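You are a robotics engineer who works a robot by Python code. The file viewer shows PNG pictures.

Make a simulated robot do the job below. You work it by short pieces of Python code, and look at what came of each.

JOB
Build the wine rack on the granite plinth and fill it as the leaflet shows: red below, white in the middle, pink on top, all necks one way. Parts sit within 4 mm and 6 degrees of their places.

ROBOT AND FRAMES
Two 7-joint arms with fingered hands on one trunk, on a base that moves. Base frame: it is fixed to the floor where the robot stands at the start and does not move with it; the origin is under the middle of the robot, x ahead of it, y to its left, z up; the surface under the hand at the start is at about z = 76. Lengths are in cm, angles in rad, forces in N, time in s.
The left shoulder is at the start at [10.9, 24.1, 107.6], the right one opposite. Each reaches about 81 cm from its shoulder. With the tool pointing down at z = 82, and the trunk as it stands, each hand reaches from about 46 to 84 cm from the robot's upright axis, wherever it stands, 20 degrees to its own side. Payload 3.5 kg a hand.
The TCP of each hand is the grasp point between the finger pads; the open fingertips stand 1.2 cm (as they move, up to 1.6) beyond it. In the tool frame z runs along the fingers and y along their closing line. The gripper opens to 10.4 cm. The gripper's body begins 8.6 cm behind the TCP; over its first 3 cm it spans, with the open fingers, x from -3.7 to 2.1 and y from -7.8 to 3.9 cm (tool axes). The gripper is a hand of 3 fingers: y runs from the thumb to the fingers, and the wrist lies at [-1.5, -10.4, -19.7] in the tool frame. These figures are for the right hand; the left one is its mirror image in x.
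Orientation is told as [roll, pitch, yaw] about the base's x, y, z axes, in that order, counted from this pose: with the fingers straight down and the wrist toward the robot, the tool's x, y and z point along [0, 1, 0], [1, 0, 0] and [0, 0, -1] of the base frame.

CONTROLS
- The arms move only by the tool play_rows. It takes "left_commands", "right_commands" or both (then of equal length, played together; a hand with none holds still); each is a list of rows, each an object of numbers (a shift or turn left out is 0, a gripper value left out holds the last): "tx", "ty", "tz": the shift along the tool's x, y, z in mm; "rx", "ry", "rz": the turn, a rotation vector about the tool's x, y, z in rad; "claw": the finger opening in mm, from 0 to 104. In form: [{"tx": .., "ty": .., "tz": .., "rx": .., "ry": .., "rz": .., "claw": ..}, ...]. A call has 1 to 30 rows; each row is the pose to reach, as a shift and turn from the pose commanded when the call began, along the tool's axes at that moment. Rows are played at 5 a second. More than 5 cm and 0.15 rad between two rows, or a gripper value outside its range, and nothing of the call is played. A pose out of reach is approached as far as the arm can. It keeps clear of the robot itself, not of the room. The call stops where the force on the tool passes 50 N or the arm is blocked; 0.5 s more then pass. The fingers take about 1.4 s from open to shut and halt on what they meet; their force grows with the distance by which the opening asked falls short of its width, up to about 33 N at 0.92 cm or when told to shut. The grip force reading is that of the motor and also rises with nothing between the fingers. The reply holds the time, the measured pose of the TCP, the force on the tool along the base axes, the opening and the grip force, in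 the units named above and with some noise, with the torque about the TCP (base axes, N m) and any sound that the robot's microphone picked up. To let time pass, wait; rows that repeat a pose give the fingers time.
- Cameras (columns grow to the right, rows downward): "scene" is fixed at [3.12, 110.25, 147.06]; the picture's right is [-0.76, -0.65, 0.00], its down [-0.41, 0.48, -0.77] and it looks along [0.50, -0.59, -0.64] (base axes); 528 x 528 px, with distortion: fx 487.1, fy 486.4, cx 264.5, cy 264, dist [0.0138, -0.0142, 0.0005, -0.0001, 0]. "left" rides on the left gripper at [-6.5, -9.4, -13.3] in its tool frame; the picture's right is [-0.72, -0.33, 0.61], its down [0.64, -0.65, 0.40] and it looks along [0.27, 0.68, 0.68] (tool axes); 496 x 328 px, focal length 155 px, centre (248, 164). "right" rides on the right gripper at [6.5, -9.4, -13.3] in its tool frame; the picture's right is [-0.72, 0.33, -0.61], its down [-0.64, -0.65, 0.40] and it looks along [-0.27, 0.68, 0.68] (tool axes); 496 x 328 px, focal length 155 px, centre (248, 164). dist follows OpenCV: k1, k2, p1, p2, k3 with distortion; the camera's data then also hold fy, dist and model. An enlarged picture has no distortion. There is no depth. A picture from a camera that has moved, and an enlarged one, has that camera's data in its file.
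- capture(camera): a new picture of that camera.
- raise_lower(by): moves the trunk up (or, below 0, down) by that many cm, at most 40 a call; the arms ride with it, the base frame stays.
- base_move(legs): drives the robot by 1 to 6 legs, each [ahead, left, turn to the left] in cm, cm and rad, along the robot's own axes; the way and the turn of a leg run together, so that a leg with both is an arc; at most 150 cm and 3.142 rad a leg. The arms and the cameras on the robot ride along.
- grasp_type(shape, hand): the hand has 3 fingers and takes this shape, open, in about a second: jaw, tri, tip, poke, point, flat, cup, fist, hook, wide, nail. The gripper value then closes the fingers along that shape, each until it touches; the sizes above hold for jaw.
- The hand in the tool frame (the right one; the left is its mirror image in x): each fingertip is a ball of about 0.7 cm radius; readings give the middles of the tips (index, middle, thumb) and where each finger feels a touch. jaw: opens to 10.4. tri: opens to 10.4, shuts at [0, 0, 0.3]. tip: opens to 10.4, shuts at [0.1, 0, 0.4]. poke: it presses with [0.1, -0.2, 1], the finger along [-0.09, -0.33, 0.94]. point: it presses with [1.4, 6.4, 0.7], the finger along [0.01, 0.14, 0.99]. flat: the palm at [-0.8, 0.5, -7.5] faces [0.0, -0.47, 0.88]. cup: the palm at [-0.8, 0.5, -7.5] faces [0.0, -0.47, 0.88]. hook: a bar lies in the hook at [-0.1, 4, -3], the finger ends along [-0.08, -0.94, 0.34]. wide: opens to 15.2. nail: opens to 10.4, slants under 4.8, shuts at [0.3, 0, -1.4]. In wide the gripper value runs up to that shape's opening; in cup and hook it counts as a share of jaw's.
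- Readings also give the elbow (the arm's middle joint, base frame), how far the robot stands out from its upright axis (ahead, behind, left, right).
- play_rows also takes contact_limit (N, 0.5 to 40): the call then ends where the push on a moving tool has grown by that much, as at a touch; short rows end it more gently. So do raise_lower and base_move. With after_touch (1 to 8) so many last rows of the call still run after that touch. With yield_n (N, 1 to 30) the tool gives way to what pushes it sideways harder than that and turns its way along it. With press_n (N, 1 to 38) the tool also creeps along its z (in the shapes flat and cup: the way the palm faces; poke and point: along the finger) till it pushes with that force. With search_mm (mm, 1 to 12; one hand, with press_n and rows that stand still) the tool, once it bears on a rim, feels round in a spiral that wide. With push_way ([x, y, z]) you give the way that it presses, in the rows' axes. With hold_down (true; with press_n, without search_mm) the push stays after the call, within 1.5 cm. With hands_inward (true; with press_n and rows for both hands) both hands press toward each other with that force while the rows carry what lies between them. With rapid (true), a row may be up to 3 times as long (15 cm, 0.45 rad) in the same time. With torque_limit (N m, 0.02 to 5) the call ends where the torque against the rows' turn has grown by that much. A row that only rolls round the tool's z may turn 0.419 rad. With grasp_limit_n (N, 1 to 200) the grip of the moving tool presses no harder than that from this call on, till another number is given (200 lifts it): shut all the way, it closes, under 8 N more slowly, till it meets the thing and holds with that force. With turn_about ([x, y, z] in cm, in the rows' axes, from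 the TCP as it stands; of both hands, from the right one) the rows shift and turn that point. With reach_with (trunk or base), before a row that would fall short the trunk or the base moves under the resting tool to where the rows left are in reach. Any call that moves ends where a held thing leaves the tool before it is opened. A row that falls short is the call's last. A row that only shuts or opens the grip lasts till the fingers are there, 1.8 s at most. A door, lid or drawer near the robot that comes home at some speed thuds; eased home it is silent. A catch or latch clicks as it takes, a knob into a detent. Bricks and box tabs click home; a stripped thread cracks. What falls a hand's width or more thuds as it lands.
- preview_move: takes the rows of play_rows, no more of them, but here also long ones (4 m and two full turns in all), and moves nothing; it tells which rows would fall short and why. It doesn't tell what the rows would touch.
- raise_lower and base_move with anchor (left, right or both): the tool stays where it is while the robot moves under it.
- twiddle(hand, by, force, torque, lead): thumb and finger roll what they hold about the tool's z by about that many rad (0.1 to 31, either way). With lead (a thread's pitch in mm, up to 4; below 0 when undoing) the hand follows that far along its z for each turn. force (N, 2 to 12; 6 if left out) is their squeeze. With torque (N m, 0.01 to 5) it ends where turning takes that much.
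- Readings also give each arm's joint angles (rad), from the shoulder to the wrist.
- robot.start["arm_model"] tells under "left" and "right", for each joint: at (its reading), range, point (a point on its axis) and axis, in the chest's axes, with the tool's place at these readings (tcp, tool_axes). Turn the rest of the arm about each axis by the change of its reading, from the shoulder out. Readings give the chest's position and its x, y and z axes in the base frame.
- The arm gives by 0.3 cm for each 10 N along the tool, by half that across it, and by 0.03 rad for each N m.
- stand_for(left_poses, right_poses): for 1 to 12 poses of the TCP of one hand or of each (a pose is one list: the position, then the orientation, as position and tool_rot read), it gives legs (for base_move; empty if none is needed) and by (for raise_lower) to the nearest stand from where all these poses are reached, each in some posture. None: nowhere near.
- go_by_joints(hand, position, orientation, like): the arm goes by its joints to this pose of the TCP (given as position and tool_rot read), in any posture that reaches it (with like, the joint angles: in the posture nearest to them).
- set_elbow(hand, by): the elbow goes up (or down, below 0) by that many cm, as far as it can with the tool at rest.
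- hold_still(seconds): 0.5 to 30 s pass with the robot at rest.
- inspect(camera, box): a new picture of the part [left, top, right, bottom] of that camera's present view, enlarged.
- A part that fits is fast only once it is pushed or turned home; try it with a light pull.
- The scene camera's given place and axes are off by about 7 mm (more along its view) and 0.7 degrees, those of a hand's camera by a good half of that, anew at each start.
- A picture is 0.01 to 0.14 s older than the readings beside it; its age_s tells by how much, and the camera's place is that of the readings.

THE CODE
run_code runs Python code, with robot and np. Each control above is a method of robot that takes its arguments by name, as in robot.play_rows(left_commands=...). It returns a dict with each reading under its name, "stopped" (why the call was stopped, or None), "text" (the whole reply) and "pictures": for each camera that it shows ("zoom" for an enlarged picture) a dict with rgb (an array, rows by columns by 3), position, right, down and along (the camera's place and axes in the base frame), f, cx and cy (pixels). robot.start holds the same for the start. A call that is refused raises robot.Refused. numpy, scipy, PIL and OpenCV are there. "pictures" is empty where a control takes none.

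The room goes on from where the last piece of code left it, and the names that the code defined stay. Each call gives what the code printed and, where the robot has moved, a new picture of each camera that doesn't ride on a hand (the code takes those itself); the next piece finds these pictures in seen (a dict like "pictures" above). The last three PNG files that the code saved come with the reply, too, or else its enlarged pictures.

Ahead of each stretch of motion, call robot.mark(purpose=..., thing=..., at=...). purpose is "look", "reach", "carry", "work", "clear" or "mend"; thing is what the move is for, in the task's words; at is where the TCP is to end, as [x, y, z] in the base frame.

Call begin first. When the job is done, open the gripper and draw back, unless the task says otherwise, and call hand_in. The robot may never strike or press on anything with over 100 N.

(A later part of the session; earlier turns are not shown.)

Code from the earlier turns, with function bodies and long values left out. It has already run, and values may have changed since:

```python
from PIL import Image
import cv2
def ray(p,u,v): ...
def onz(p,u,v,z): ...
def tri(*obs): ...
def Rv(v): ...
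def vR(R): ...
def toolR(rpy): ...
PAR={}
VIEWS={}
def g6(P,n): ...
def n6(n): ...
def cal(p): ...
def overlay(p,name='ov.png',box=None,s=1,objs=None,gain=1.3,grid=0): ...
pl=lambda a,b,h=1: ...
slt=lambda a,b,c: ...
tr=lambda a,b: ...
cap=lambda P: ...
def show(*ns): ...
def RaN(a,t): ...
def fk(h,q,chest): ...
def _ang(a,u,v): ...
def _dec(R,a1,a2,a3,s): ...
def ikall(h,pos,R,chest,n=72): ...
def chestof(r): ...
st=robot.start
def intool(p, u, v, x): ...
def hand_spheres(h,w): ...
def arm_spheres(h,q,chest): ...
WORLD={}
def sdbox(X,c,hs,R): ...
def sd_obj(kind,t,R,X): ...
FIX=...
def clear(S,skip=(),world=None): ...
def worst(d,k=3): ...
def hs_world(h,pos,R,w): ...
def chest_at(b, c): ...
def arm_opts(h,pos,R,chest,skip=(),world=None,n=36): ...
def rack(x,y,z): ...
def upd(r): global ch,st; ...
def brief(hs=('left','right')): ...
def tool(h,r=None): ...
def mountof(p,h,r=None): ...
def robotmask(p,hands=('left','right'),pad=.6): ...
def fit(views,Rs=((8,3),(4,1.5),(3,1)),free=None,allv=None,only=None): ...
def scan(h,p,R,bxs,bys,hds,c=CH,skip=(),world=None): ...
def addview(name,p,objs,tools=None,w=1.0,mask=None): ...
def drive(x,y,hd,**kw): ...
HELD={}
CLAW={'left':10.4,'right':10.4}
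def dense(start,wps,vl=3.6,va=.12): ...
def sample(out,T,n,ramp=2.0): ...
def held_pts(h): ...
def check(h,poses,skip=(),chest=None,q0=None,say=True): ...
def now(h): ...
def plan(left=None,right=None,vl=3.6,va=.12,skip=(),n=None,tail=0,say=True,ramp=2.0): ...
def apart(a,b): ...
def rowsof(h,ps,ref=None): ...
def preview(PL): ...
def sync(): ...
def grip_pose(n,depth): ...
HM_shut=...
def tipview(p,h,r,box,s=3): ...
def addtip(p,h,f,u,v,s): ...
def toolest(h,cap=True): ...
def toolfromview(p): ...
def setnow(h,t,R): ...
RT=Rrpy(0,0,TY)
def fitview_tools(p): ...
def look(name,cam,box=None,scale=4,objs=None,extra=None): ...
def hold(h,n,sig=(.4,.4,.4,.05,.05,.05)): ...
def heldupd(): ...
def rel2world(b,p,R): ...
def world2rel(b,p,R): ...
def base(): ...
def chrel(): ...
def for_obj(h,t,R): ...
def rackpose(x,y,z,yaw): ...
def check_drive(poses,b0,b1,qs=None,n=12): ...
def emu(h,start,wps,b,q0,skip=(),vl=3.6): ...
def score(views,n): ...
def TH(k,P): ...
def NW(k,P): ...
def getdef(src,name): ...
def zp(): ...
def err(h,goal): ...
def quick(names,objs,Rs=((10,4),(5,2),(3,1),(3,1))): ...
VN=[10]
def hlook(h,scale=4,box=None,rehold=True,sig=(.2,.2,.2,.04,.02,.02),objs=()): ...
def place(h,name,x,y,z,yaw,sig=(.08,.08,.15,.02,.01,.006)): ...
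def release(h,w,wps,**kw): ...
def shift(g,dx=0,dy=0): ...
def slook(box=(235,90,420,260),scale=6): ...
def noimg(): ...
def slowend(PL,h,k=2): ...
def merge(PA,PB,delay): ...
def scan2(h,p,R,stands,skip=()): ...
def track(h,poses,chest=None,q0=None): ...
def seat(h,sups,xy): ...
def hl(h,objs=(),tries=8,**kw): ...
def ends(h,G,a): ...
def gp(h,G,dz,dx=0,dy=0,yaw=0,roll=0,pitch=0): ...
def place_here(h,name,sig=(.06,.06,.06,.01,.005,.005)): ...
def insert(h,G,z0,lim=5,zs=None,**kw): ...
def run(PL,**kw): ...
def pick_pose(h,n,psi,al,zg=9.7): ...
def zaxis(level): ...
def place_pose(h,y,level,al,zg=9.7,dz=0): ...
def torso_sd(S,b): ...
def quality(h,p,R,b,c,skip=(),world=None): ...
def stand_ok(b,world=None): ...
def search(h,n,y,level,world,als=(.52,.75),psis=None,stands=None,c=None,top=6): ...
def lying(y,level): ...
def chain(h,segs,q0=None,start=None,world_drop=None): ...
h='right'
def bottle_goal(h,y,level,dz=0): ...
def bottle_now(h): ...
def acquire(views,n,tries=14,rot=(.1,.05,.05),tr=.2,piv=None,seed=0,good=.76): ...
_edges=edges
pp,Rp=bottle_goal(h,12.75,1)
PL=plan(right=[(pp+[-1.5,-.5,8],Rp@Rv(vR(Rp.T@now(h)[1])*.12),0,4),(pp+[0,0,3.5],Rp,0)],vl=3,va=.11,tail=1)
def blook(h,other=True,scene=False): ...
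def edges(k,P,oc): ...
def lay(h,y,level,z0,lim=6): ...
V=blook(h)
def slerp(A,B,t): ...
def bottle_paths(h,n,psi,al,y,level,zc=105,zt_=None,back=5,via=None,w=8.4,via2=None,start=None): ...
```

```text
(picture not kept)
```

```python
def pick_bottle(h,n,A_,pg,Rg,w0,label):
    PL=release(h,w0,A_,vl=3.8,va=.125,ramp=2.5,skip=[n]); PL[h]+=[PL[h][-1]]
    robot.mark(purpose='reach',thing=label,at=pg.tolist()); 
    PL[h]+=[(pg,Rg,0.)]
    run(PL,grasp_limit_n=200); brief([h]); print(st[h+'_fingertips'],st.get(h+'_touch'))
    setnow(h,*toolest(h)); hold(h,n); heldupd(); noimg()
A_,B_,pg,Rg=bottle_paths(h,'R4',138,.45,4.25,1,via=[(56,-8,105,.5)],via2=[(55,-16,97,.5)]); chain(h,[(A_,['R4'],None),(B_,[],'R4')])
pick_bottle(h,'R4',A_,pg,Rg,7.0,'red wine bottle')
```

```text
right 25 rows | fingers B1 0.6@0 LF 2.0@0 FL 3.3@0 | hand R4 3.5@24 B1 3.9@0 W3 7.1@5 | arm W3 4.6@0 R4 6.9@5 B1 13.8@0
   unreachable [] min margin 0.25 end q [ 0.68  1.11 -1.03  1.16  2.53 -1.53 -0.83] elbow [ 27.35 -45.43 107.5 ]
   max joint step 0.15 torso 14.8 min|q6| 0.68 min elbow z 107
right 23 rows | fingers B1 2.2@22 LF 4.1@22 LB 6.9@22 | hand R3 6.3@9 W3 7.9@22 B1 8.6@22 | held table -0.2@0 LF 2.0@22 LB 3.0@22 | arm W3 7.6@22 R3 8.9@10 table 15.3@0
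   unreachable [] min margin 0.32 end q [ 1.18  0.18 -1.36  1.53  0.82 -0.85 -0.47] elbow [ 44.61 -22.23 105.46]
   max joint step 0.13 torso 18.1 min|q6| 0.85 min elbow z 105
   preview: ['every row is in reach']
right 24 rows | fingers B1 0.5@0 LF 1.8@0 FL 3.1@0 | hand R4 3.5@23 B1 3.7@0 W3 7.2@4 | arm W3 4.5@0 R4 6.9@5 B1 13.7@0
   unreachable [] min margin 0.27 end q [ 0.68  1.11 -1.03  1.16  2.53 -1.53 -0.83] elbow [ 27.35 -45.43 107.5 ]
   hands apart 10.8
t 118.0 stopped None base [11.41, 4.79, -0.003] chest [16.14, 4.74, 120.36] pitch 0.129
right [44.34, -28.93, 85.38] [1.123, -0.008, 0.841] F [-1.4, 0.8, -0.6] M [-0.01, -0.06, 0.03] w 4.59 33.4 q [ 0.79  1.11 -1.22  1.12  2.62 -1.52 -0.9 ] elb [28.26, -45.29, 108.47]
[[0.53, 3.37, 0.39], [-1.07, 3.41, 0.43], [-0.06, -3.17, 0.33]] [[0.54, 2.97, 0.35], [-1.15, 3.06, 0.43], [0.01, -2.84, 0.43]]
right R4h34 base [-8.31  0.11  4.1 ] axis [ 0.9   0.01 -0.43]
at 118 s; pictures: scene, none.png
```

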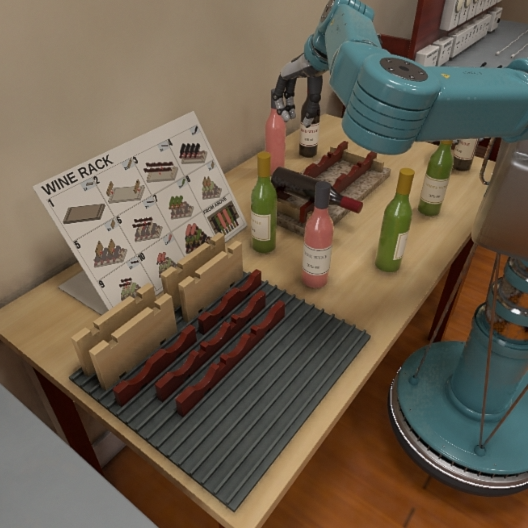

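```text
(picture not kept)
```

```python
def carry_bottle(h,y,level,via2,label,zt_=7,hov=4.2,up=9,go=True,f=.92):
    t0,R0_=now(h)[:2]; nm,k,th,Rh=HELD[h]; sg=1 if h=='right' else -1
    D=Rv([0,sg*.08,0]); HELD[h]=(nm,k,D@th+[0,0,.3],D@Rh)   # it settles a little in the fingers
    pp,Rp=bottle_goal(h,y,level); HELD[h]=(nm,k,th,Rh)
    B=[(t0+[0,0,zt_],R0_,0,5)]+[(np.array(v[:3],float),slerp(R0_,Rp,v[3]),0,10) for v in via2]+[(pp+[0,0,up],slerp(R0_,Rp,f),0,5),(pp+[0,0,hov],Rp,0)]
    PL=plan(**{h:B},vl=3.4,va=.115,ramp=2.5,tail=1)
    if not go: preview(PL); return PL
    robot.mark(purpose='carry',thing=label,at=pp.tolist()); run(PL); brief([h])
    v=g6(PAR,nm); 
    for x,val in zip(n6(nm),[*(D@th+[0,0,.3]),0,sg*.08,0]): PAR[x]=float(val)
def show2(V,s=.45): Image.fromarray(np.concatenate([cv2.resize(im,(int(im.shape[1]*440/im.shape[0]),440),interpolation=cv2.INTER_AREA) for im in [overlay(v,None,s=.6) for v in V]],1)).save('o1.png')
carry_bottle(h,4.25,1,[(55,-16,97,.5)],'red wine bottle')
V=blook(h); show2(V)
```

```text
right 22 rows | fingers B1 2.8@20 LF 4.9@20 LB 7.3@20 | hand R3 6.1@7 W3 8.5@20 B1 9.4@20 | held table 0.4@0 LF 2.7@20 W3 3.2@13 | arm R3 8.6@7 W3 8.7@20 table 15.5@0
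   unreachable [] min margin 0.26 end q [ 1.23  0.18 -1.39  1.51  0.9  -0.84 -0.49] elbow [ 45.   -22.28 106.82]
   hands apart 16.7
t 122.6 stopped None base [11.41, 4.79, -0.003] chest [16.25, 4.66, 120.37] pitch 0.131
right [63.99, 14.7, 89.13] [-0.527, 0.003, 1.641] F [0.7, -0.2, -6.7] M [-0.01, -0.01, -0.03] w 4.43 32.4 q [ 1.34  0.19 -1.53  1.5   0.95 -0.74 -0.39] elb [46.12, -22.57, 109.23]
['Rv44', 'Lv45'] R4h35 score [np.float64(0.55), np.float64(0.35)] base [-8.24  0.02  4.71] axis [ 0.88  0.01 -0.48]
  bottle base [ 7.56  4.31 13.13] axis z 89.23 dir [-1.    0.01 -0.03] at rails [array([ 4.33, 13.06]), array([ 4.4 , 12.81])]
at 123 s; pictures: scene, o1.png
```

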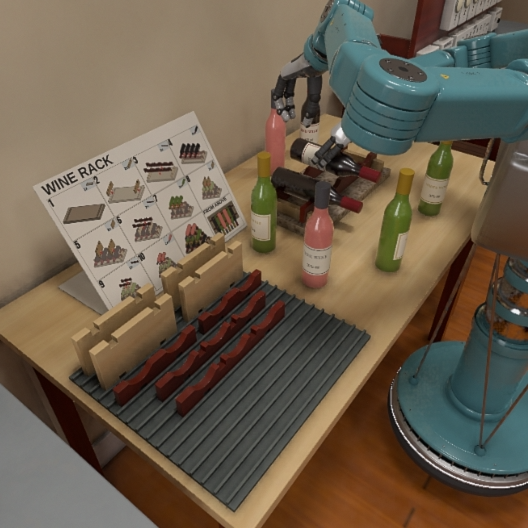

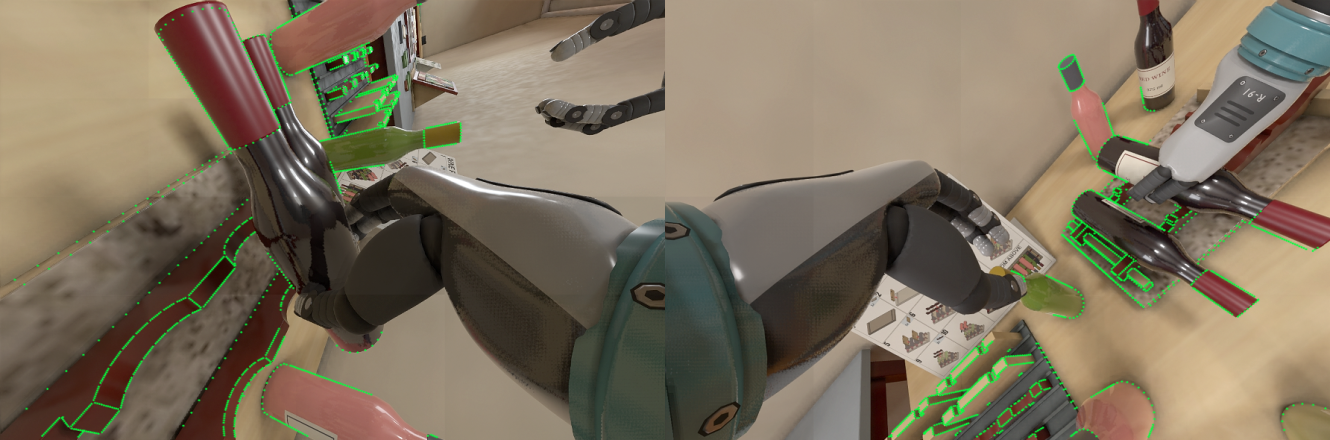

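```python
def lay(h,y,level,z0,lim=6):
    zs=list(np.arange(z0-.35,.4,-.5))+[.2,0,-.2,-.4]; a=now(h); g=bottle_goal(h,y,level,z0); ps=[]
    for i,z in enumerate(zs):
        p_,R_=bottle_goal(h,y,level,z); f=max(0,1-(i+1)/3); ps.append((p_+(a[0]-g[0])*[1,1,0]*f,R_@Rv(vR(R_.T@a[1])*f),0))
    res,_=check(h,ps); assert min(v[0] for k in('fingers','hand','arm') for v in res[k].values())>.15
    r=run({h:ps},contact_limit=lim); print(h,st[h+'_position'],'F',st[h+'_contact_force'],'M',st[h+'_moment'],'t',st['clock'],'elb',st[h+'_elbow'])
lay(h,4.25,1,4.3)
V=blook(h); show2(V)
```

```text
right 12 rows | fingers B1 0.8@11 LF 0.9@11 LB 4.6@11 | hand B1 5.6@11 LF 7.3@11 W3 7.5@11 | held LB -1.9@11 LF -1.9@11 B1 2.7@8 | arm W3 8.0@11 R3 14.6@2 LF 15.0@11
   unreachable [] min margin 0.57 end q [ 1.26  0.17 -1.55  1.4   0.95 -0.67 -0.46] elbow [ 45.33 -21.76 107.14]
right [63.8, 14.63, 84.78] F [0.2, 1.0, -0.5] M [-0.02, 0.0, -0.07] t 125.3 elb [45.64, -21.79, 107.1]
['Rv46', 'Lv47'] R4h36 score [np.float64(0.53), np.float64(0.59)] base [-8.25  0.06  4.59] axis [ 0.87 -0.   -0.49]
  bottle base [7.23 4.37 8.64] axis z 84.74 dir [-1.   -0.01  0.01] at rails [array([4.34, 8.65]), array([4.22, 8.7 ])]
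at 125 s; pictures: scene, o1.png
```

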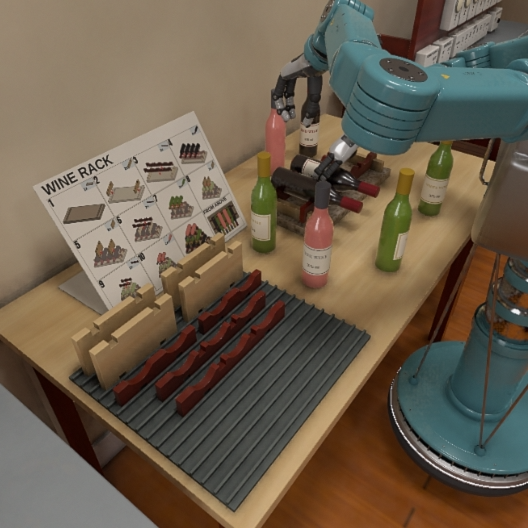

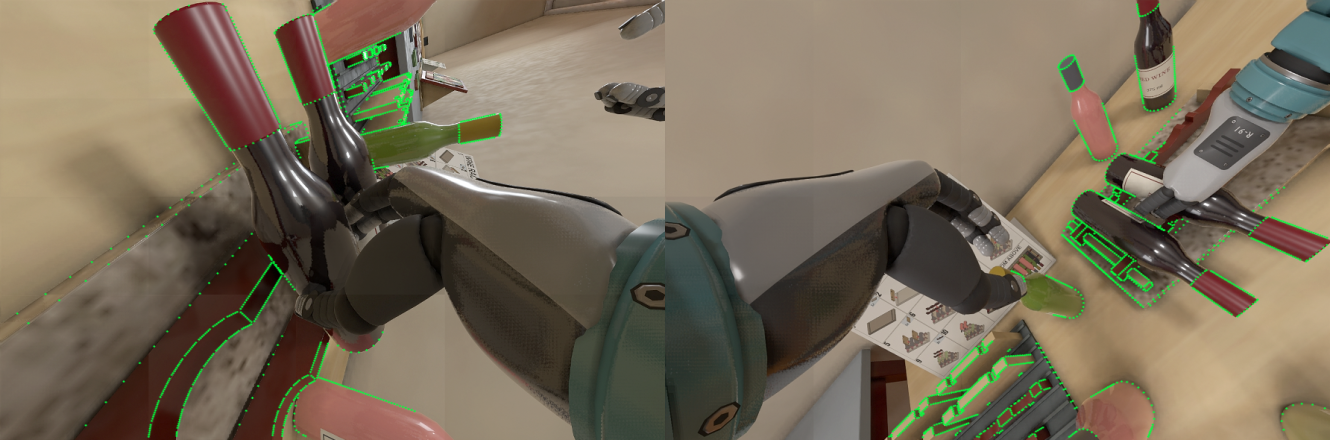

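```python
place_here(h,'B2',sig=(.3,.1,.1,.02,.02,.02)); CLAW[h]=6.8
for psi in (85,98):
    print('R3',psi); A_,B_,pg,Rg=bottle_paths(h,'R3',psi,.45,-4.25,1,via=[(63,-10,103,.5)],via2=[(65,-14,96,.5)],zc=103); s,q=chain(h,[(A_,['R3'],None),(B_,[],'R3')])
Wk=dict(WORLD); WORLD.pop('R3'); WORLD['x']=lying(-4.25,1); s0=place_pose(h,-4.25,1,.5)
for psi,al in ((30,.65),(45,.7),(60,.7),(90,.6),(100,.45)):
    print('R2',psi,al); A_,B_,pg,Rg=bottle_paths(h,'R2',psi,al,-12.75,1,via=[],via2=[(74,-6,97,.5)],zc=98,back=9,start=s0); chain(h,[(A_,['R2'],None),(B_,[],'R2')],q0=q,start=(*s0,6.8))
WORLD.clear(); WORLD.update(Wk); noimg()
```

```text
placed B2 [7.23 4.37 8.64]
R3 85
right 24 rows | fingers B2 0.6@0 B1 0.9@0 LF 2.1@0 | hand R3 3.5@23 B2 4.7@0 B1 6.9@0 | arm W3 8.6@0 R3 11.9@11 B2 14.5@0
   unreachable [] min margin 0.31 end q [ 0.61  0.92 -0.65  1.01  2.49 -0.86 -0.44] elbow [ 28.89 -42.42 103.66]
   max joint step 0.13 torso 18.8 min|q6| 0.70 min elbow z 104
right 24 rows | fingers B2 2.2@23 LF 4.1@23 LB 6.9@23 | hand W3 8.0@23 B2 8.5@23 LF 11.1@23 | held table -0.2@0 LF 2.0@23 LB 3.0@23 | arm W3 10.5@23 table 15.2@0 LF 18.8@23
   unreachable [] min margin 0.38 end q [ 1.16  0.43 -1.34  1.69  0.93 -0.81 -0.58] elbow [ 42.83 -29.63 106.06]
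   max joint step 0.12 torso 21.5 min|q6| 0.69 min elbow z 104
   preview: ['every row is in reach']
R3 98
right 23 rows | fingers B2 0.6@0 B1 0.9@0 LF 2.1@0 | hand R3 3.5@22 B2 4.7@0 B1 6.9@0 | arm W3 8.6@0 R3 11.4@11 B2 14.6@0
   unreachable [] min margin 0.37 end q [ 0.93  0.74 -0.84  0.48  2.48 -1.29 -0.62] elbow [ 36.16 -38.43 105.04]
   max joint step 0.18 torso 18.8 min|q6| 0.70 min elbow z 105
right 23 rows | fingers B2 2.2@22 LF 4.1@22 LB 6.9@22 | hand W3 8.0@22 B2 8.5@22 LF 11.1@22 | held table -0.2@0 LF 2.0@22 LB 3.0@22 | arm W3 10.5@22 table 16.5@0 LF 18.8@22
   unreachable [] min margin 0.38 end q [ 1.2   0.44 -1.39  1.69  0.94 -0.78 -0.55] elbow [ 43.25 -29.83 106.98]
   max joint step 0.13 torso 21.7 min|q6| 0.78 min elbow z 105
   preview: ['every row is in reach']
R2 30 0.65
right 28 rows | fingers x 0.6@0 B2 0.7@0 LF 1.8@0 | hand R2 2.7@27 x 4.7@0 LB 5.8@27 | arm W3 5.5@25 LF 8.5@27 x 8.5@27
   unreachable [] min margin 0.27 end q [ 0.79 -0.13 -0.38  0.96 -0.64 -0.8   2.07] elbow [ 38.36 -14.73  98.17]
   max joint step 0.20 torso 6.0 min|q6| 0.70 min elbow z 93
right 29 rows | fingers x 2.2@28 LF 4.1@28 FR 6.1@28 | hand LB 6.2@0 x 7.8@28 FR 8.0@0 | held table -0.2@0 LF 2.0@28 LB 3.0@28 | arm W3 6.4@0 LF 8.9@0 x 8.9@0
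   unreachable [] min margin 0.29 end q [ 1.55  0.69 -1.93  1.87  0.45 -0.38  0.03] elbow [ 42.4  -36.75 115.34]
   max joint step 0.10 torso 9.0 min|q6| 0.38 min elbow z 97
R2 45 0.7
right 26 rows | fingers x 0.6@0 B2 0.7@0 LF 1.9@0 | hand R2 2.4@25 x 4.7@0 LB 6.5@25 | arm W3 9.1@25 LF 9.2@25 LB 10.7@25
   unreachable [] min margin 0.37 end q [ 0.79 -0.03 -0.36  1.02 -0.23 -0.69  1.6 ] elbow [ 38.56 -17.61  97.93]
   max joint step 0.17 torso 10.5 min|q6| 0.69 min elbow z 96
right 27 rows | fingers x 2.2@26 LF 4.1@26 FR 6.1@26 | hand LB 7.0@0 x 7.6@26 FR 8.9@0 | held table -0.2@0 LF 2.0@26 LB 3.0@26 | arm W3 9.2@0 LF 9.6@0 LB 11.2@0
   unreachable [] min margin 0.37 end q [ 1.3   0.74 -1.65  1.89  0.54 -0.47 -0.28] elbow [ 40.15 -37.74 110.52]
   max joint step 0.10 torso 10.5 min|q6| 0.47 min elbow z 97
R2 60 0.7
right 24 rows | fingers x 0.6@0 B2 0.7@0 LF 1.9@0 | hand R2 2.4@23 x 4.7@0 B2 6.7@0 | arm W3 10.7@0 LF 10.9@23 LB 11.3@23
   unreachable [] min margin 0.54 end q [ 0.88  0.14 -0.56  0.94  0.35 -0.55  1.24] elbow [ 40.34 -22.34  99.86]
   max joint step 0.14 torso 14.9 min|q6| 0.55 min elbow z 99
right 26 rows | fingers x 2.2@25 LF 4.1@25 FR 6.1@25 | hand x 7.6@25 LB 8.0@0 FR 9.7@0 | held table -0.2@0 LF 2.0@25 LB 3.0@25 | arm LF 11.3@0 W3 11.4@25 LB 11.8@0
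   unreachable [] min margin 0.55 end q [ 1.25  0.74 -1.58  1.89  0.58 -0.5  -0.36] elbow [ 39.65 -37.77 109.49]
   max joint step 0.09 torso 15.1 min|q6| 0.50 min elbow z 100
R2 90 0.6
right 22 rows | fingers x 0.6@0 B2 0.7@0 LF 1.9@0 | hand R2 2.9@21 x 4.7@0 B2 6.7@0 | arm W3 10.7@0 x 14.6@0 LF 16.7@0
   unreachable [17, 18, 19, 20, 21] min margin 0.28 end q [ 1.38  0.29 -0.87  0.32  1.98 -0.95 -0.39] elbow [ 46.52 -26.2  112.42]
   max joint step 0.24 torso 21.9 min|q6| 0.74 min elbow z 106
right 24 rows | fingers x 2.2@23 LF 4.1@23 FR 5.9@0 | hand x 8.0@23 wall 10.0@0 LF 10.6@23 | held table -0.2@0 LF 2.0@23 LB 3.0@23 | arm W3 12.6@23 LF 18.5@23 FR 19.6@23
   unreachable [0, 1, 2, 3, 4] min margin 0.49 end q [ 1.16  0.71 -1.41  1.85  0.87 -0.61 -0.62] elbow [ 39.29 -37.17 107.87]
   max joint step 0.23 torso 20.5 min|q6| 0.61 min elbow z 108
R2 100 0.45
right 22 rows | fingers x 0.6@0 B2 0.7@0 LF 1.9@0 | hand R2 3.5@21 x 4.7@0 B2 6.7@0 | arm W3 10.7@0 x 14.6@0 R2 15.7@8
   unreachable [12, 13, 14, 15, 16, 17, 18, 19, 20, 21] min margin 0.50 end q [ 1.35  0.3  -0.94  0.53  1.98 -1.1  -0.81] elbow [ 46.19 -26.34 111.42]
   max joint step 0.23 torso 21.9 min|q6| 0.74 min elbow z 106
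right 23 rows | fingers x 2.3@22 LF 4.1@22 FR 5.9@0 | hand wall 8.6@0 x 8.7@22 table 10.8@0 | held table -0.2@0 LF 2.0@22 LB 3.0@22 | arm W3 14.7@22 LF 19.2@22 wall 20.3@9
   unreachable [0, 1, 2, 3, 4, 5, 6, 7, 8] min margin 0.54 end q [ 1.16  0.67 -1.32  1.77  1.13 -0.74 -0.77] elbow [ 40.06 -36.03 107.62]
   max joint step 0.19 torso 21.7 min|q6| 0.74 min elbow z 108
at 125 s; pictures: scene, none.png
```

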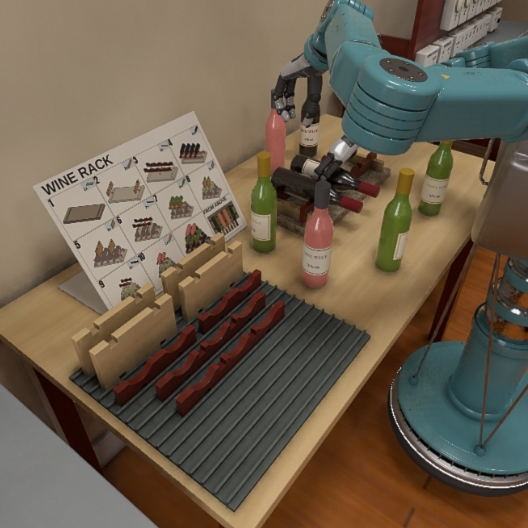

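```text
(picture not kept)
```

```python
a=cal(VIEWS['S1']); b=cal(VIEWS['Lv19'])
X,e=tri((a,770/.75,117/.75),(b,183/.7,231/.7)); print('panel foot',X,e)
print('edge',onz(a,453/.75,133/.75,X[2]),onz(a,1140/.75,290/.75,X[2]),onz(b,441/.7,50/.7,X[2]))
o,d=ray(b,18/.7,92/.7); print('panel top',o+d*(X[1]-o[1])/d[1])
o,d=ray(b,135/.7,135/.7); print('sockets',o+d*(X[1]-6-o[1])/d[1]); noimg()
```

```text
panel foot [ 83.72 -66.07  83.15] [0.1 0.1]
edge [101.5  -45.2   83.15] [ 46.64 -51.31  83.15] [ 32.29 -48.24  83.15]
panel top [ 83.63 -66.07 117.51]
sockets [ 77.25 -72.07 100.1 ]
at 125 s; pictures: none.png
```

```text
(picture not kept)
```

```python
FIX['table2']=(np.array([68,-97.3,80]),np.array([36,50,3.3]),RT); FIX['panel']=(np.array([88,-100,100]),np.array([10,35,19]),RT)
FIX['table3']=(np.array([55,148,80]),np.array([38,50,3.3]),RT)
A_,B_,pg,Rg=bottle_paths(h,'R3',86,.55,-4.25,1,via=[(63,-10,103,.5)],via2=[(65,-14,96,.5)],zc=103); s,q=chain(h,[(A_,['R3'],None)])
pick_bottle(h,'R3',A_,pg,Rg,6.8,'red wine bottle')
```

```text
right 24 rows | fingers B2 0.6@0 B1 0.9@0 LF 2.1@0 | hand R3 3.1@23 B2 4.7@0 table2 5.6@23 | arm table2 6.7@23 W3 8.5@0 R3 12.8@12
   unreachable [] min margin 0.32 end q [ 0.66  0.99 -0.77  1.09  2.49 -0.77 -0.42] elbow [ 28.89 -43.58 105.42]
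   max joint step 0.13 torso 18.8 min|q6| 0.70 min elbow z 105
   preview: ['every row is in reach']
right 24 rows | fingers B2 0.5@0 B1 0.8@0 LF 1.9@0 | hand R3 3.1@23 B2 4.5@0 table2 5.6@23 | arm table2 6.7@23 W3 8.5@0 R3 12.8@12
   unreachable [] min margin 0.33 end q [ 0.67  0.99 -0.8   1.09  2.51 -0.77 -0.43] elbow [ 28.95 -43.66 105.61]
   hands apart 17.6
t 134.1 stopped None base [11.41, 4.79, -0.003] chest [16.31, 4.75, 120.49] pitch 0.129
right [66.28, -30.9, 85.52] [1.023, 0.003, -0.068] F [0.9, 0.4, -0.2] M [-0.05, -0.01, 0.05] w 5.04 32.8 q [ 0.68  0.98 -0.78  1.06  2.49 -0.79 -0.43] elb [29.06, -43.19, 105.41]
[[0.6, 3.17, 0.33], [-0.98, 3.17, 0.4], [0.02, -3.47, 0.26]] [[0.5, 2.7, 0.33], [-1.25, 2.73, 0.45], [-0.04, -2.98, 0.19]]
right R3h37 base [-8.09 -0.18  4.96] axis [ 0.85 -0.   -0.52]
at 134 s; pictures: scene, none.png
```

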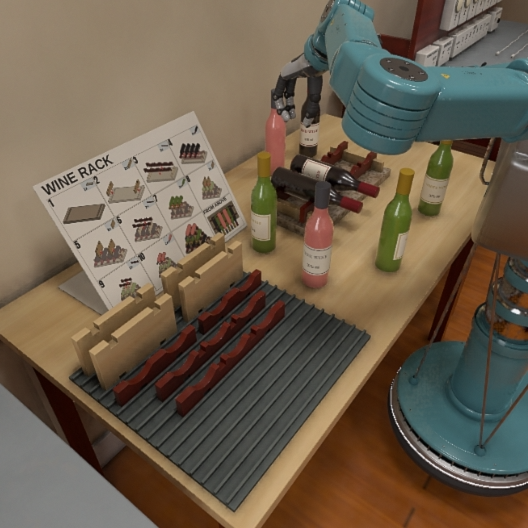

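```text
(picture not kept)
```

```python
carry_bottle(h,-4.25,1,[(65,-14,96,.5)],'red wine bottle',hov=3.6)
V=blook(h); show2(V)
```

```text
right 24 rows | fingers B2 2.0@22 LF 4.1@22 LB 7.0@22 | hand table2 6.4@0 W3 7.1@22 B2 8.1@22 | held table 0.4@0 LF 2.1@22 LB 2.9@22 | arm table2 7.6@0 W3 9.0@22 table 16.9@0
   unreachable [] min margin 0.37 end q [ 1.18  0.45 -1.41  1.74  0.8  -0.74 -0.48] elbow [ 42.9  -30.17 106.61]
   hands apart 24.7
t 139.2 stopped None base [11.41, 4.79, -0.003] chest [16.3, 4.65, 120.31] pitch 0.131
right [63.92, 6.44, 88.37] [-0.626, 0.003, 1.634] F [0.6, 0.1, -6.1] M [0.0, 0.08, -0.01] w 4.2 32.8 q [ 1.18  0.45 -1.4   1.74  0.8  -0.76 -0.48] elb [42.85, -30.35, 106.24]
['Rv48', 'Lv49'] R3h38 score [np.float64(0.75), np.float64(0.56)] base [-7.81 -0.33  5.85] axis [ 0.8   0.02 -0.6 ]
  bottle base [ 7.16 -4.37 12.2 ] axis z 88.3 dir [-1.    0.02  0.02] at rails [array([-4.31, 12.23]), array([-4.09, 12.38])]
at 139 s; pictures: scene, o1.png
```

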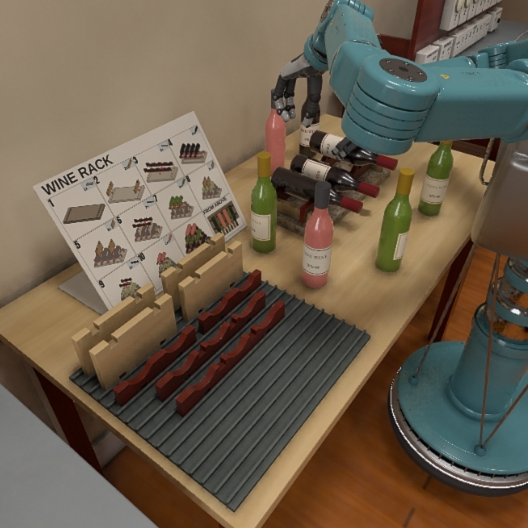

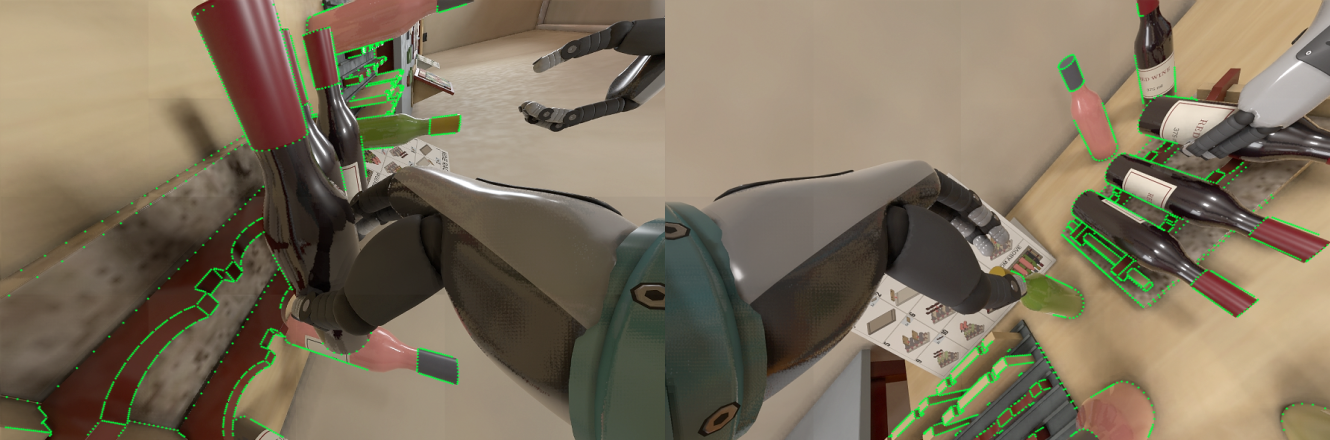

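```python
lay(h,-4.25,1,3.7)
V=blook(h); show2(V)
```

```text
right 10 rows | fingers B2 0.3@9 LF 0.5@9 plinth 4.5@9 | hand B2 4.8@9 W3 6.3@9 LF 6.7@9 | held LB -1.9@9 LF -1.9@9 B2 2.7@6 | arm W3 8.1@9 LF 14.4@9 FR 15.3@9
   unreachable [] min margin 0.78 end q [ 1.12  0.44 -1.45  1.66  0.76 -0.64 -0.53] elbow [ 42.05 -29.88 104.73]
STOPPED stopped in row 10 (right hand): the force on the tool changed by as much as was asked; the commanded pose now 
right [63.95, 6.18, 84.59] F [-0.1, 1.8, -3.7] M [0.01, 0.04, -0.04] t 141.9 elb [41.9, -29.9, 104.68]
['Rv50', 'Lv51'] R3h39 score [np.float64(0.61), np.float64(0.63)] base [-7.91 -0.18  5.85] axis [ 0.8   0.01 -0.6 ]
  bottle base [ 7.2  -4.13  8.62] axis z 84.73 dir [-1.   -0.01  0.  ] at rails [array([-4.15,  8.63]), array([-4.22,  8.64])]
at 142 s; pictures: scene, o1.png
```

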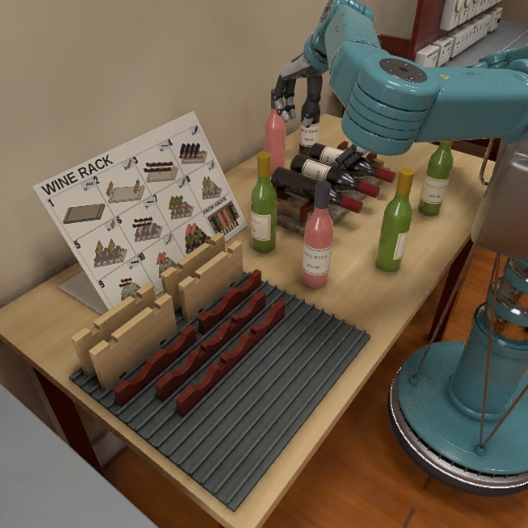

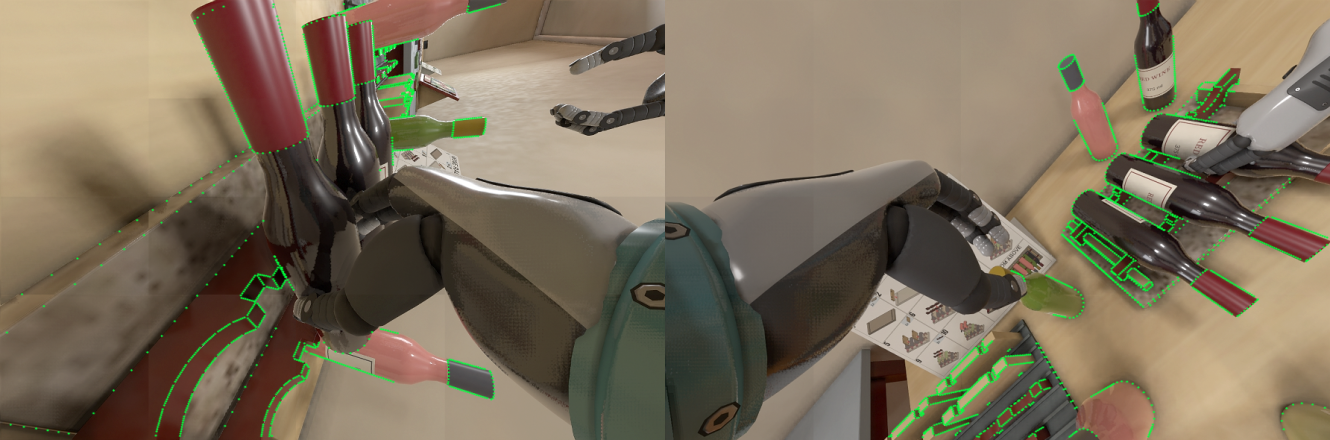

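```python
place_here(h,'B3',sig=(.3,.1,.1,.02,.02,.02)); CLAW[h]=6.8
for psi,al in ((50,.58),(62,.58),(72,.58)):
    print('R2',psi,al); A_,B_,pg,Rg=bottle_paths(h,'R2',psi,al,-12.75,1,via=[],via2=[(74,-6,96,.5)],zc=96,back=9); chain(h,[(A_,['R2'],None),(B_,[],'R2')])
noimg()
```

```text
placed B3 [ 7.2  -4.13  8.62]
R2 50 0.58
right 26 rows | fingers B2 0.6@0 B3 0.6@0 LF 1.8@0 | hand R2 3.0@25 B3 4.0@0 LB 5.6@25 | arm LF 7.9@25 W3 8.2@0 LB 9.6@25
   unreachable [] min margin 0.36 end q [ 0.74 -0.04 -0.23  1.02 -0.03 -0.5   1.34] elbow [ 37.56 -17.66  96.93]
   max joint step 0.16 torso 9.6 min|q6| 0.50 min elbow z 95
right 27 rows | fingers B3 2.2@26 LF 4.1@26 FR 6.0@26 | hand LB 6.1@0 LF 7.8@0 B3 8.1@26 | held table -0.2@0 LF 2.0@26 LB 3.0@26 | arm LF 8.4@0 W3 9.1@0 LB 10.0@0
   unreachable [] min margin 0.36 end q [ 1.24  0.72 -1.49  1.85  0.89 -0.58 -0.57] elbow [ 40.04 -37.22 109.21]
   max joint step 0.11 torso 9.8 min|q6| 0.52 min elbow z 97
   preview: ['every row is in reach']
R2 62 0.58
right 25 rows | fingers B2 0.6@0 B3 0.6@0 LF 1.8@0 | hand R2 3.0@24 B3 4.0@0 B2 6.2@0 | arm W3 8.2@0 LF 9.8@24 LB 10.5@24
   unreachable [] min margin 0.55 end q [ 0.86  0.15 -0.52  0.91  0.57 -0.41  1.05] elbow [ 39.85 -22.67  99.25]
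   max joint step 0.14 torso 14.8 min|q6| 0.41 min elbow z 99
right 26 rows | fingers B3 2.2@25 LF 4.1@25 FR 6.0@25 | hand LB 7.2@0 B3 8.1@25 FR 9.1@0 | held table -0.2@0 LF 2.0@25 LB 3.0@25 | arm LF 10.2@0 LB 10.9@0 FR 12.1@0
   unreachable [] min margin 0.55 end q [ 1.13  0.7  -1.35  1.85  0.91 -0.64 -0.67] elbow [ 39.14 -36.96 107.18]
   max joint step 0.11 torso 14.8 min|q6| 0.43 min elbow z 99
   preview: ['every row is in reach']
R2 72 0.58
right 24 rows | fingers B2 0.6@0 B3 0.6@0 LF 1.8@0 | hand R2 3.0@23 B3 4.0@0 B2 6.2@0 | arm W3 8.2@0 LB 11.7@23 LF 12.0@23
   unreachable [] min margin 0.64 end q [ 1.03  0.24 -0.87  0.7   1.47 -0.33  0.44] elbow [ 42.55 -24.74 103.02]
   max joint step 0.16 torso 18.2 min|q6| 0.33 min elbow z 103
right 25 rows | fingers B3 2.2@24 LF 4.1@24 FR 6.0@24 | hand B3 8.1@24 LB 8.4@0 FR 9.9@0 | held table -0.2@0 LF 2.0@24 LB 3.0@24 | arm LB 12.1@0 LF 12.3@0 W3 12.9@24
   unreachable [] min margin 0.63 end q [ 1.22  0.72 -1.47  1.85  0.9  -0.59 -0.59] elbow [ 39.89 -37.19 108.87]
   max joint step 0.12 torso 18.5 min|q6| 0.33 min elbow z 103
   preview: ['every row is in reach']
at 142 s; pictures: scene, none.png
```

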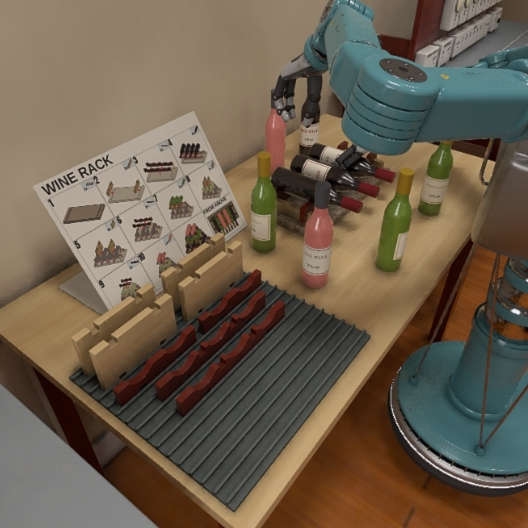

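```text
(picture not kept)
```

```python
A_,B_,pg,Rg=bottle_paths(h,'R2',64,.55,-12.75,1,via=[],via2=[(74,-6,96,.5)],zc=96,back=9)
pick_bottle(h,'R2',A_,pg,Rg,6.8,'red wine bottle')
```

```text
right 25 rows | fingers B2 0.5@0 B3 0.6@0 LF 1.6@0 | hand R2 3.1@24 B3 3.8@0 B2 6.0@0 | arm W3 8.2@0 LF 9.9@24 LB 10.5@24
   unreachable [] min margin 0.60 end q [ 0.89  0.2  -0.63  0.86  0.77 -0.34  0.97] elbow [ 40.4  -23.8  100.05]
   hands apart 24.7
t 150.3 stopped None base [11.41, 4.79, -0.003] chest [16.25, 4.65, 120.31] pitch 0.130
right [84.18, -5.68, 85.89] [1.028, -0.002, -0.449] F [0.0, -0.3, 0.7] M [-0.03, -0.01, -0.01] w 4.61 32.6 q [ 0.9   0.19 -0.62  0.85  0.83 -0.33  0.91] elb [40.4, -23.72, 100.3]
[[0.55, 3.06, 0.34], [-1.24, 3.13, 0.45], [0.04, -3.43, 0.29]] [[0.53, 2.76, 0.32], [-1.1, 2.7, 0.37], [0.05, -2.9, 0.18]]
right R2h40 base [-8.4  -0.14  5.12] axis [ 0.86  0.   -0.52]
at 150 s; pictures: scene, none.png
```

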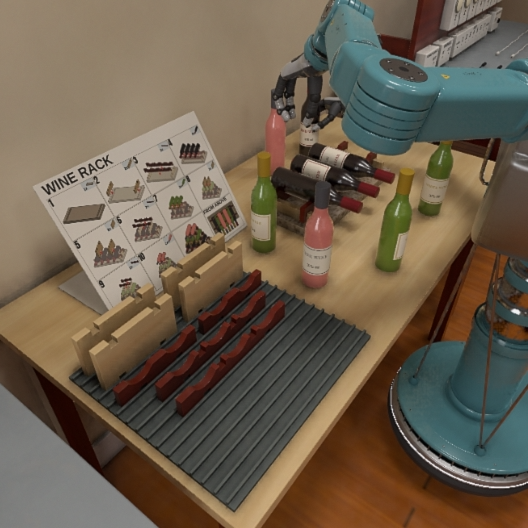

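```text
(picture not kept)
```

```python
PL=carry_bottle(h,-12.75,1,[(74,-5,97,.5)],'red wine bottle',hov=3.8,zt_=8,go=False)
res,_=check(h,PL[h][2:-3],say=False); m=min(v[0] for v in res['held'].values()); print('held clearance on the way',m); assert m>1.5
carry_bottle(h,-12.75,1,[(74,-5,97,.5)],'red wine bottle',hov=3.8,zt_=8)
V=blook(h); show2(V)
```

```text
right 26 rows | fingers B3 2.3@24 LF 4.2@24 FR 6.3@24 | hand LB 7.8@0 B3 8.5@24 FR 9.7@0 | held table 0.4@0 LF 2.3@24 LB 3.2@24 | arm LF 10.9@0 LB 11.4@0 FR 12.7@0
   unreachable [] min margin 0.60 end q [ 1.12  0.69 -1.31  1.83  1.01 -0.71 -0.72] elbow [ 39.32 -36.61 107.02]
   hands apart 30.9
   preview: ['every row is in reach']
held clearance on the way 4.5912370594608
right 26 rows | fingers B3 2.3@24 LF 4.2@24 FR 6.3@24 | hand LB 7.8@0 B3 8.5@24 FR 9.7@0 | held table 0.4@0 LF 2.3@24 LB 3.2@24 | arm LF 10.9@0 LB 11.4@0 FR 12.7@0
   unreachable [] min margin 0.60 end q [ 1.12  0.69 -1.31  1.83  1.01 -0.71 -0.72] elbow [ 39.32 -36.61 107.02]
   hands apart 30.9
t 155.9 stopped None base [11.41, 4.79, -0.003] chest [16.29, 4.64, 120.33] pitch 0.130
right [64.4, -2.15, 88.55] [-0.623, -0.001, 1.639] F [0.1, -0.9, -6.2] M [0.02, 0.04, 0.0] w 4.26 33.2 q [ 1.17  0.69 -1.37  1.82  1.01 -0.67 -0.7 ] elb [39.69, -36.41, 107.82]
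['Rv52', 'Lv53'] R2h41 score [np.float64(0.41), np.float64(0.63)] base [-7.94 -0.25  5.91] axis [ 0.8   0.01 -0.6 ]
  bottle base [  7.29 -12.72  12.28] axis z 88.38 dir [-1.    0.    0.02] at rails [array([-12.71,  12.33]), array([-12.69,  12.53])]
at 156 s; pictures: scene, o1.png
```

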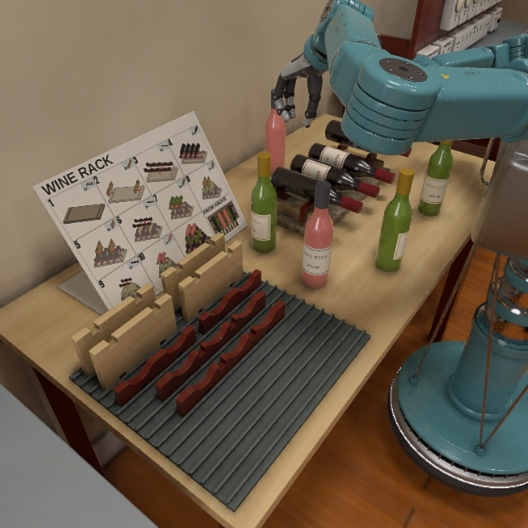

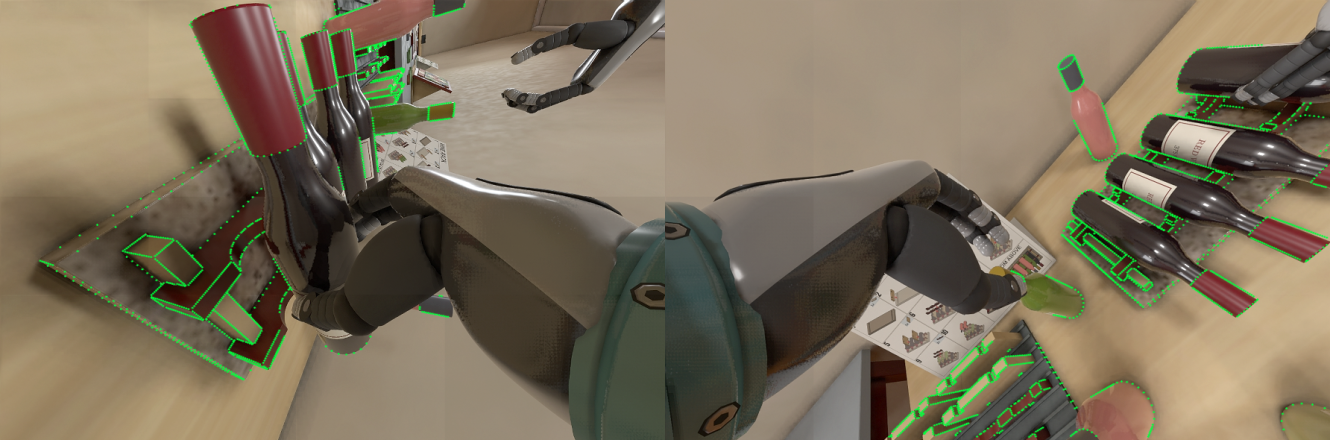

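```python
lay(h,-12.75,1,3.8)
V=blook(h); noimg()
```

```text
right 11 rows | fingers B3 0.3@10 LF 0.4@10 FR 1.8@10 | hand B3 4.8@10 LF 6.7@10 FR 9.3@10 | held LF -1.9@10 LB -1.8@10 FR 1.6@10 | arm W3 12.6@10 LF 14.9@10 FR 16.0@10
   unreachable [] min margin 0.70 end q [ 1.1   0.67 -1.41  1.75  0.93 -0.57 -0.71] elbow [ 39.18 -36.06 106.07]
STOPPED stopped in row 11 (right hand): the force on the tool changed by as much as was asked; the commanded pose now 
right [64.31, -2.1, 84.69] F [1.3, 1.7, -3.7] M [0.01, 0.07, -0.06] t 158.8 elb [38.72, -36.18, 105.99]
['Rv54', 'Lv55'] R2h42 score [np.float64(0.43), np.float64(0.54)] base [-8.06  0.05  5.86] axis [ 0.8  -0.02 -0.59]
  bottle base [  7.3  -12.49   8.74] axis z 84.84 dir [-1.   -0.02 -0.  ] at rails [array([-12.55,   8.73]), array([-12.74,   8.68])]
at 159 s; pictures: scene, none.png
```

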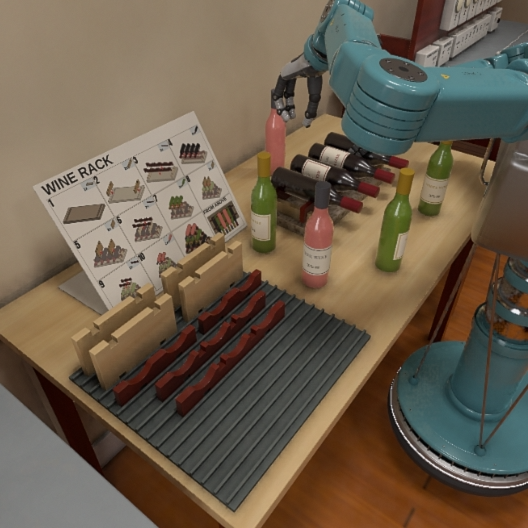

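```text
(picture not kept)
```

```python
place_here(h,'B4',sig=(.3,.1,.1,.02,.02,.02)); CLAW[h]=6.8
def future(level):
    Wf={k:v for k,v in WORLD.items() if k[:2] not in('U1','U2','U3','U4','M1','M2','S1','S2') and k!='tray'}; zl=zp()-1.15+1.8
    def add(n,k,x,y,z,yaw): Wf[n]=(k,*rackpose(x,y,z,yaw))
    for s in(1,-1): add('u%d'%s,'U',0,s*8.5,zl+1.8,0); add('m%d'%s,'M',s*4.8,0,zl+9.2,np.pi/2)
    if level>2:
        for s in(1,-1): add('v%d'%s,'U',0,s*4.25,zl+11,0); add('s%d'%s,'S',s*4.8,0,zl+18.4,np.pi/2)
        for y in(-8.5,0,8.5): Wf['w%g'%y]=lying(y,2)
        for k in('W1','W2','W3'): Wf.pop(k,None)
    return Wf
W3_=future(3)
ST3=[(x,y,hd) for x in(11,16) for y in(-6,2,10,18) for hd in(0,.35,.7,1.)]
for c in (chrel(),(2.6,127,.07)):
    print(c); search('right','P1',4.25,3,W3_,als=(.45,.6,.8),psis=np.radians([70,80,90,100,110,120]),stands=ST3,c=c,top=5)
noimg()
```

```text
placed B4 [  7.3  -12.49   8.74]
(np.float64(4.860368129431402), np.float64(120.33), 0.1303689797031455)
right P1 -> y 4.25 10
   0.98 pick 1.01 place 1.33 hand 3.9/7.7 psi 110 al 0.45 (11, -6, 0.7) [ 1.3  0.7 -2.2  0.6 -2.3 -0.7 -0.9] [ 60. -19. 110.]
   0.90 pick 1.16 place 1.12 hand 3.2/7.2 psi 110 al 0.60 (11, -6, 0.7) [ 1.   0.8 -1.   0.8  2.4 -0.5 -0.2] [ 58. -23. 106.]
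   0.89 pick 1.14 place 0.89 hand 3.8/6.6 psi 120 al 0.80 (11, -6, 0.7) [ 1.2  0.7 -1.2  0.6  2.3 -0.7 -0.3] [ 60. -20. 108.]
   0.85 pick 1.31 place 0.89 hand 2.8/6.6 psi 110 al 0.80 (11, -6, 0.7) [ 1.2  0.9 -1.5  1.   2.3 -0.3  0. ] [ 60. -24. 110.]
   0.82 pick 1.08 place 0.82 hand 3.9/7.7 psi 110 al 0.45 (11, 2, 0.7) [ 1.3  0.9 -2.2  0.7 -2.3 -0.8 -1. ] [ 60. -16. 111.]
(2.6, 127, 0.07)
right P1 -> y 4.25 2
   0.72 pick 0.96 place 0.89 hand 1.7/7.7 psi 100 al 0.45 (11, -6, 1.0) [ 0.6  1.  -1.2  0.8 -2.3 -0.5 -1.2] [ 60. -20. 112.]
   0.69 pick 0.84 place 0.89 hand 1.5/7.2 psi 100 al 0.60 (11, 2, 0.7) [ 1.1  0.8 -1.9  0.6 -2.3 -0.5 -1.1] [ 57. -16. 114.]
at 159 s; pictures: none.png
```

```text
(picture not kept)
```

```python
b0=base(); t0,R0_=now(h)[:2]; T2=(-2,67,0)
pr=rel2world(b0,[52,-11,108],toolR([0,0,.06])); pl_=rel2world(b0,[52,15,108],toolR([0,0,.06]))
PA=release('right',6.8,[(t0+[0,0,8],R0_,6.8,5),(*pr,2.8)],vl=3.8,va=.125)
PB=plan(left=[(*pl_,2.8)],vl=3); PL=merge(PA,PB,8); preview(PL)
check_drive({k:PL[k][-1] for k in PL},b0,T2,{k:track(k,PL[k])[-1][0] for k in PL})
robot.mark(purpose='clear',thing='red wine bottle',at=pr[0].tolist())
run(PL); brief()
HM=HM_shut
pa=hlook('left',box=(100,0,496,328),scale=4); pb=hlook('right',box=(0,0,396,328),scale=4); ps_=slook()
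names=[pa['name'],pb['name'],ps_['name']]; RACK=['FL','FR','LB','LF','B1','B2','B3','B4']
quick(names,RACK,Rs=((6,2),(3,1),(3,1))); show(*RACK); overlay(pa,'o1.png',s=.6);
```

```text
right 17 rows | fingers B4 0.5@0 B3 0.6@0 LF 1.9@0 | hand B4 4.1@0 B3 6.2@0 LF 8.6@0 | arm W3 12.7@0 B4 13.9@0 LF 16.7@0
   unreachable [] min margin 0.25 end q [ 1.51  0.53 -1.08  1.95  0.93 -1.76  1.11] elbow [ 45.02 -32.72 116.28]
   hands apart 25.4
left 7 rows | fingers W1 7.5@0 P2 12.5@0 B1 19.1@3 | hand W1 15.0@0 P2 18.1@0 W2 21.2@0 | arm W2 20.5@6 P2 22.0@0 W1 25.5@0
   unreachable [] min margin 0.34 end q [ 2.15  0.7  -1.85  2.    1.25 -1.31  1.42] elbow [ 41.28  45.88 130.11]
   hands apart 22.6
   merged 18 rows; apart 8.6@17
   preview: ['every row is in reach']
  drive right P2:7.3 W1:8.9 W3:10.6 ends at [ 50.  56. 108.]
  drive left W1:6.7 P2:10.2 B1:19.3 ends at [ 50.  82. 108.]
t 163.7 stopped None base [11.41, 4.79, -0.003] chest [16.26, 4.66, 120.29] pitch 0.130
left [63.36, 19.66, 107.97] [-0.002, 0.001, 0.057] F [-0.7, -0.2, 0.2] M [0.03, 0.01, 0.01] w 2.73 0.1 q [ 2.12  0.71 -1.81  2.    1.23 -1.34  1.41] elb [41.66, 45.9, 129.53]
right [63.38, -6.44, 107.84] [0.0, 0.0, 0.059] F [0.4, -0.1, 0.4] M [0.03, -0.02, -0.01] w 2.49 0.2 q [ 1.42  0.48 -0.96  1.95  0.85 -1.84  1.04] elb [45.13, -31.45, 113.85]
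fit 
Lv56 view corr [-0.5  0.4 -0.  -0.4  0.7 -2.3]
fit 
Rv57 view corr [-0.4  0.3  0.5 -1.   2.4  2.8]
fit FL 0.72 FR 0.52 LB 0.65 LF 0.78 B1 0.54 B2 0.57 B3 0.56 B4 0.63

 FL [-0.07 17.03  1.19] [0.005  0.0013 0.0032] sd [0.018 0.049 0.02  0.012 0.003 0.003]
 FR [  0.05 -16.99   1.25] [-0.003   0.0006  0.005 ] sd [0.028 0.053 0.052 0.013 0.005 0.002]
 LB [4.77 0.06 2.97] [-0.0006 -0.0026  0.0037] sd [0.016 0.013 0.021 0.001 0.004 0.001]
 LF [-4.82  0.01  2.98] [-0.0005  0.0001  0.0051] sd [0.012 0.012 0.018 0.001 0.003 0.   ]
 B1 [ 7.25 12.86  8.62] [ 0.     -0.001  -0.0024] sd [0.012 0.027 0.027 0.02  0.002 0.002]
 B2 [7.23 4.33 8.63] [ 0.     -0.0032 -0.0075] sd [0.009 0.026 0.033 0.02  0.002 0.001]
 B3 [ 7.18 -4.15  8.62] [-0.      0.0006 -0.0019] sd [0.009 0.026 0.034 0.02  0.002 0.001]
 B4 [  7.35 -12.64   8.69] [-0.      0.0037 -0.0141] sd [0.012 0.03  0.036 0.02  0.002 0.002]
at 164 s; pictures: scene, o1.png
```

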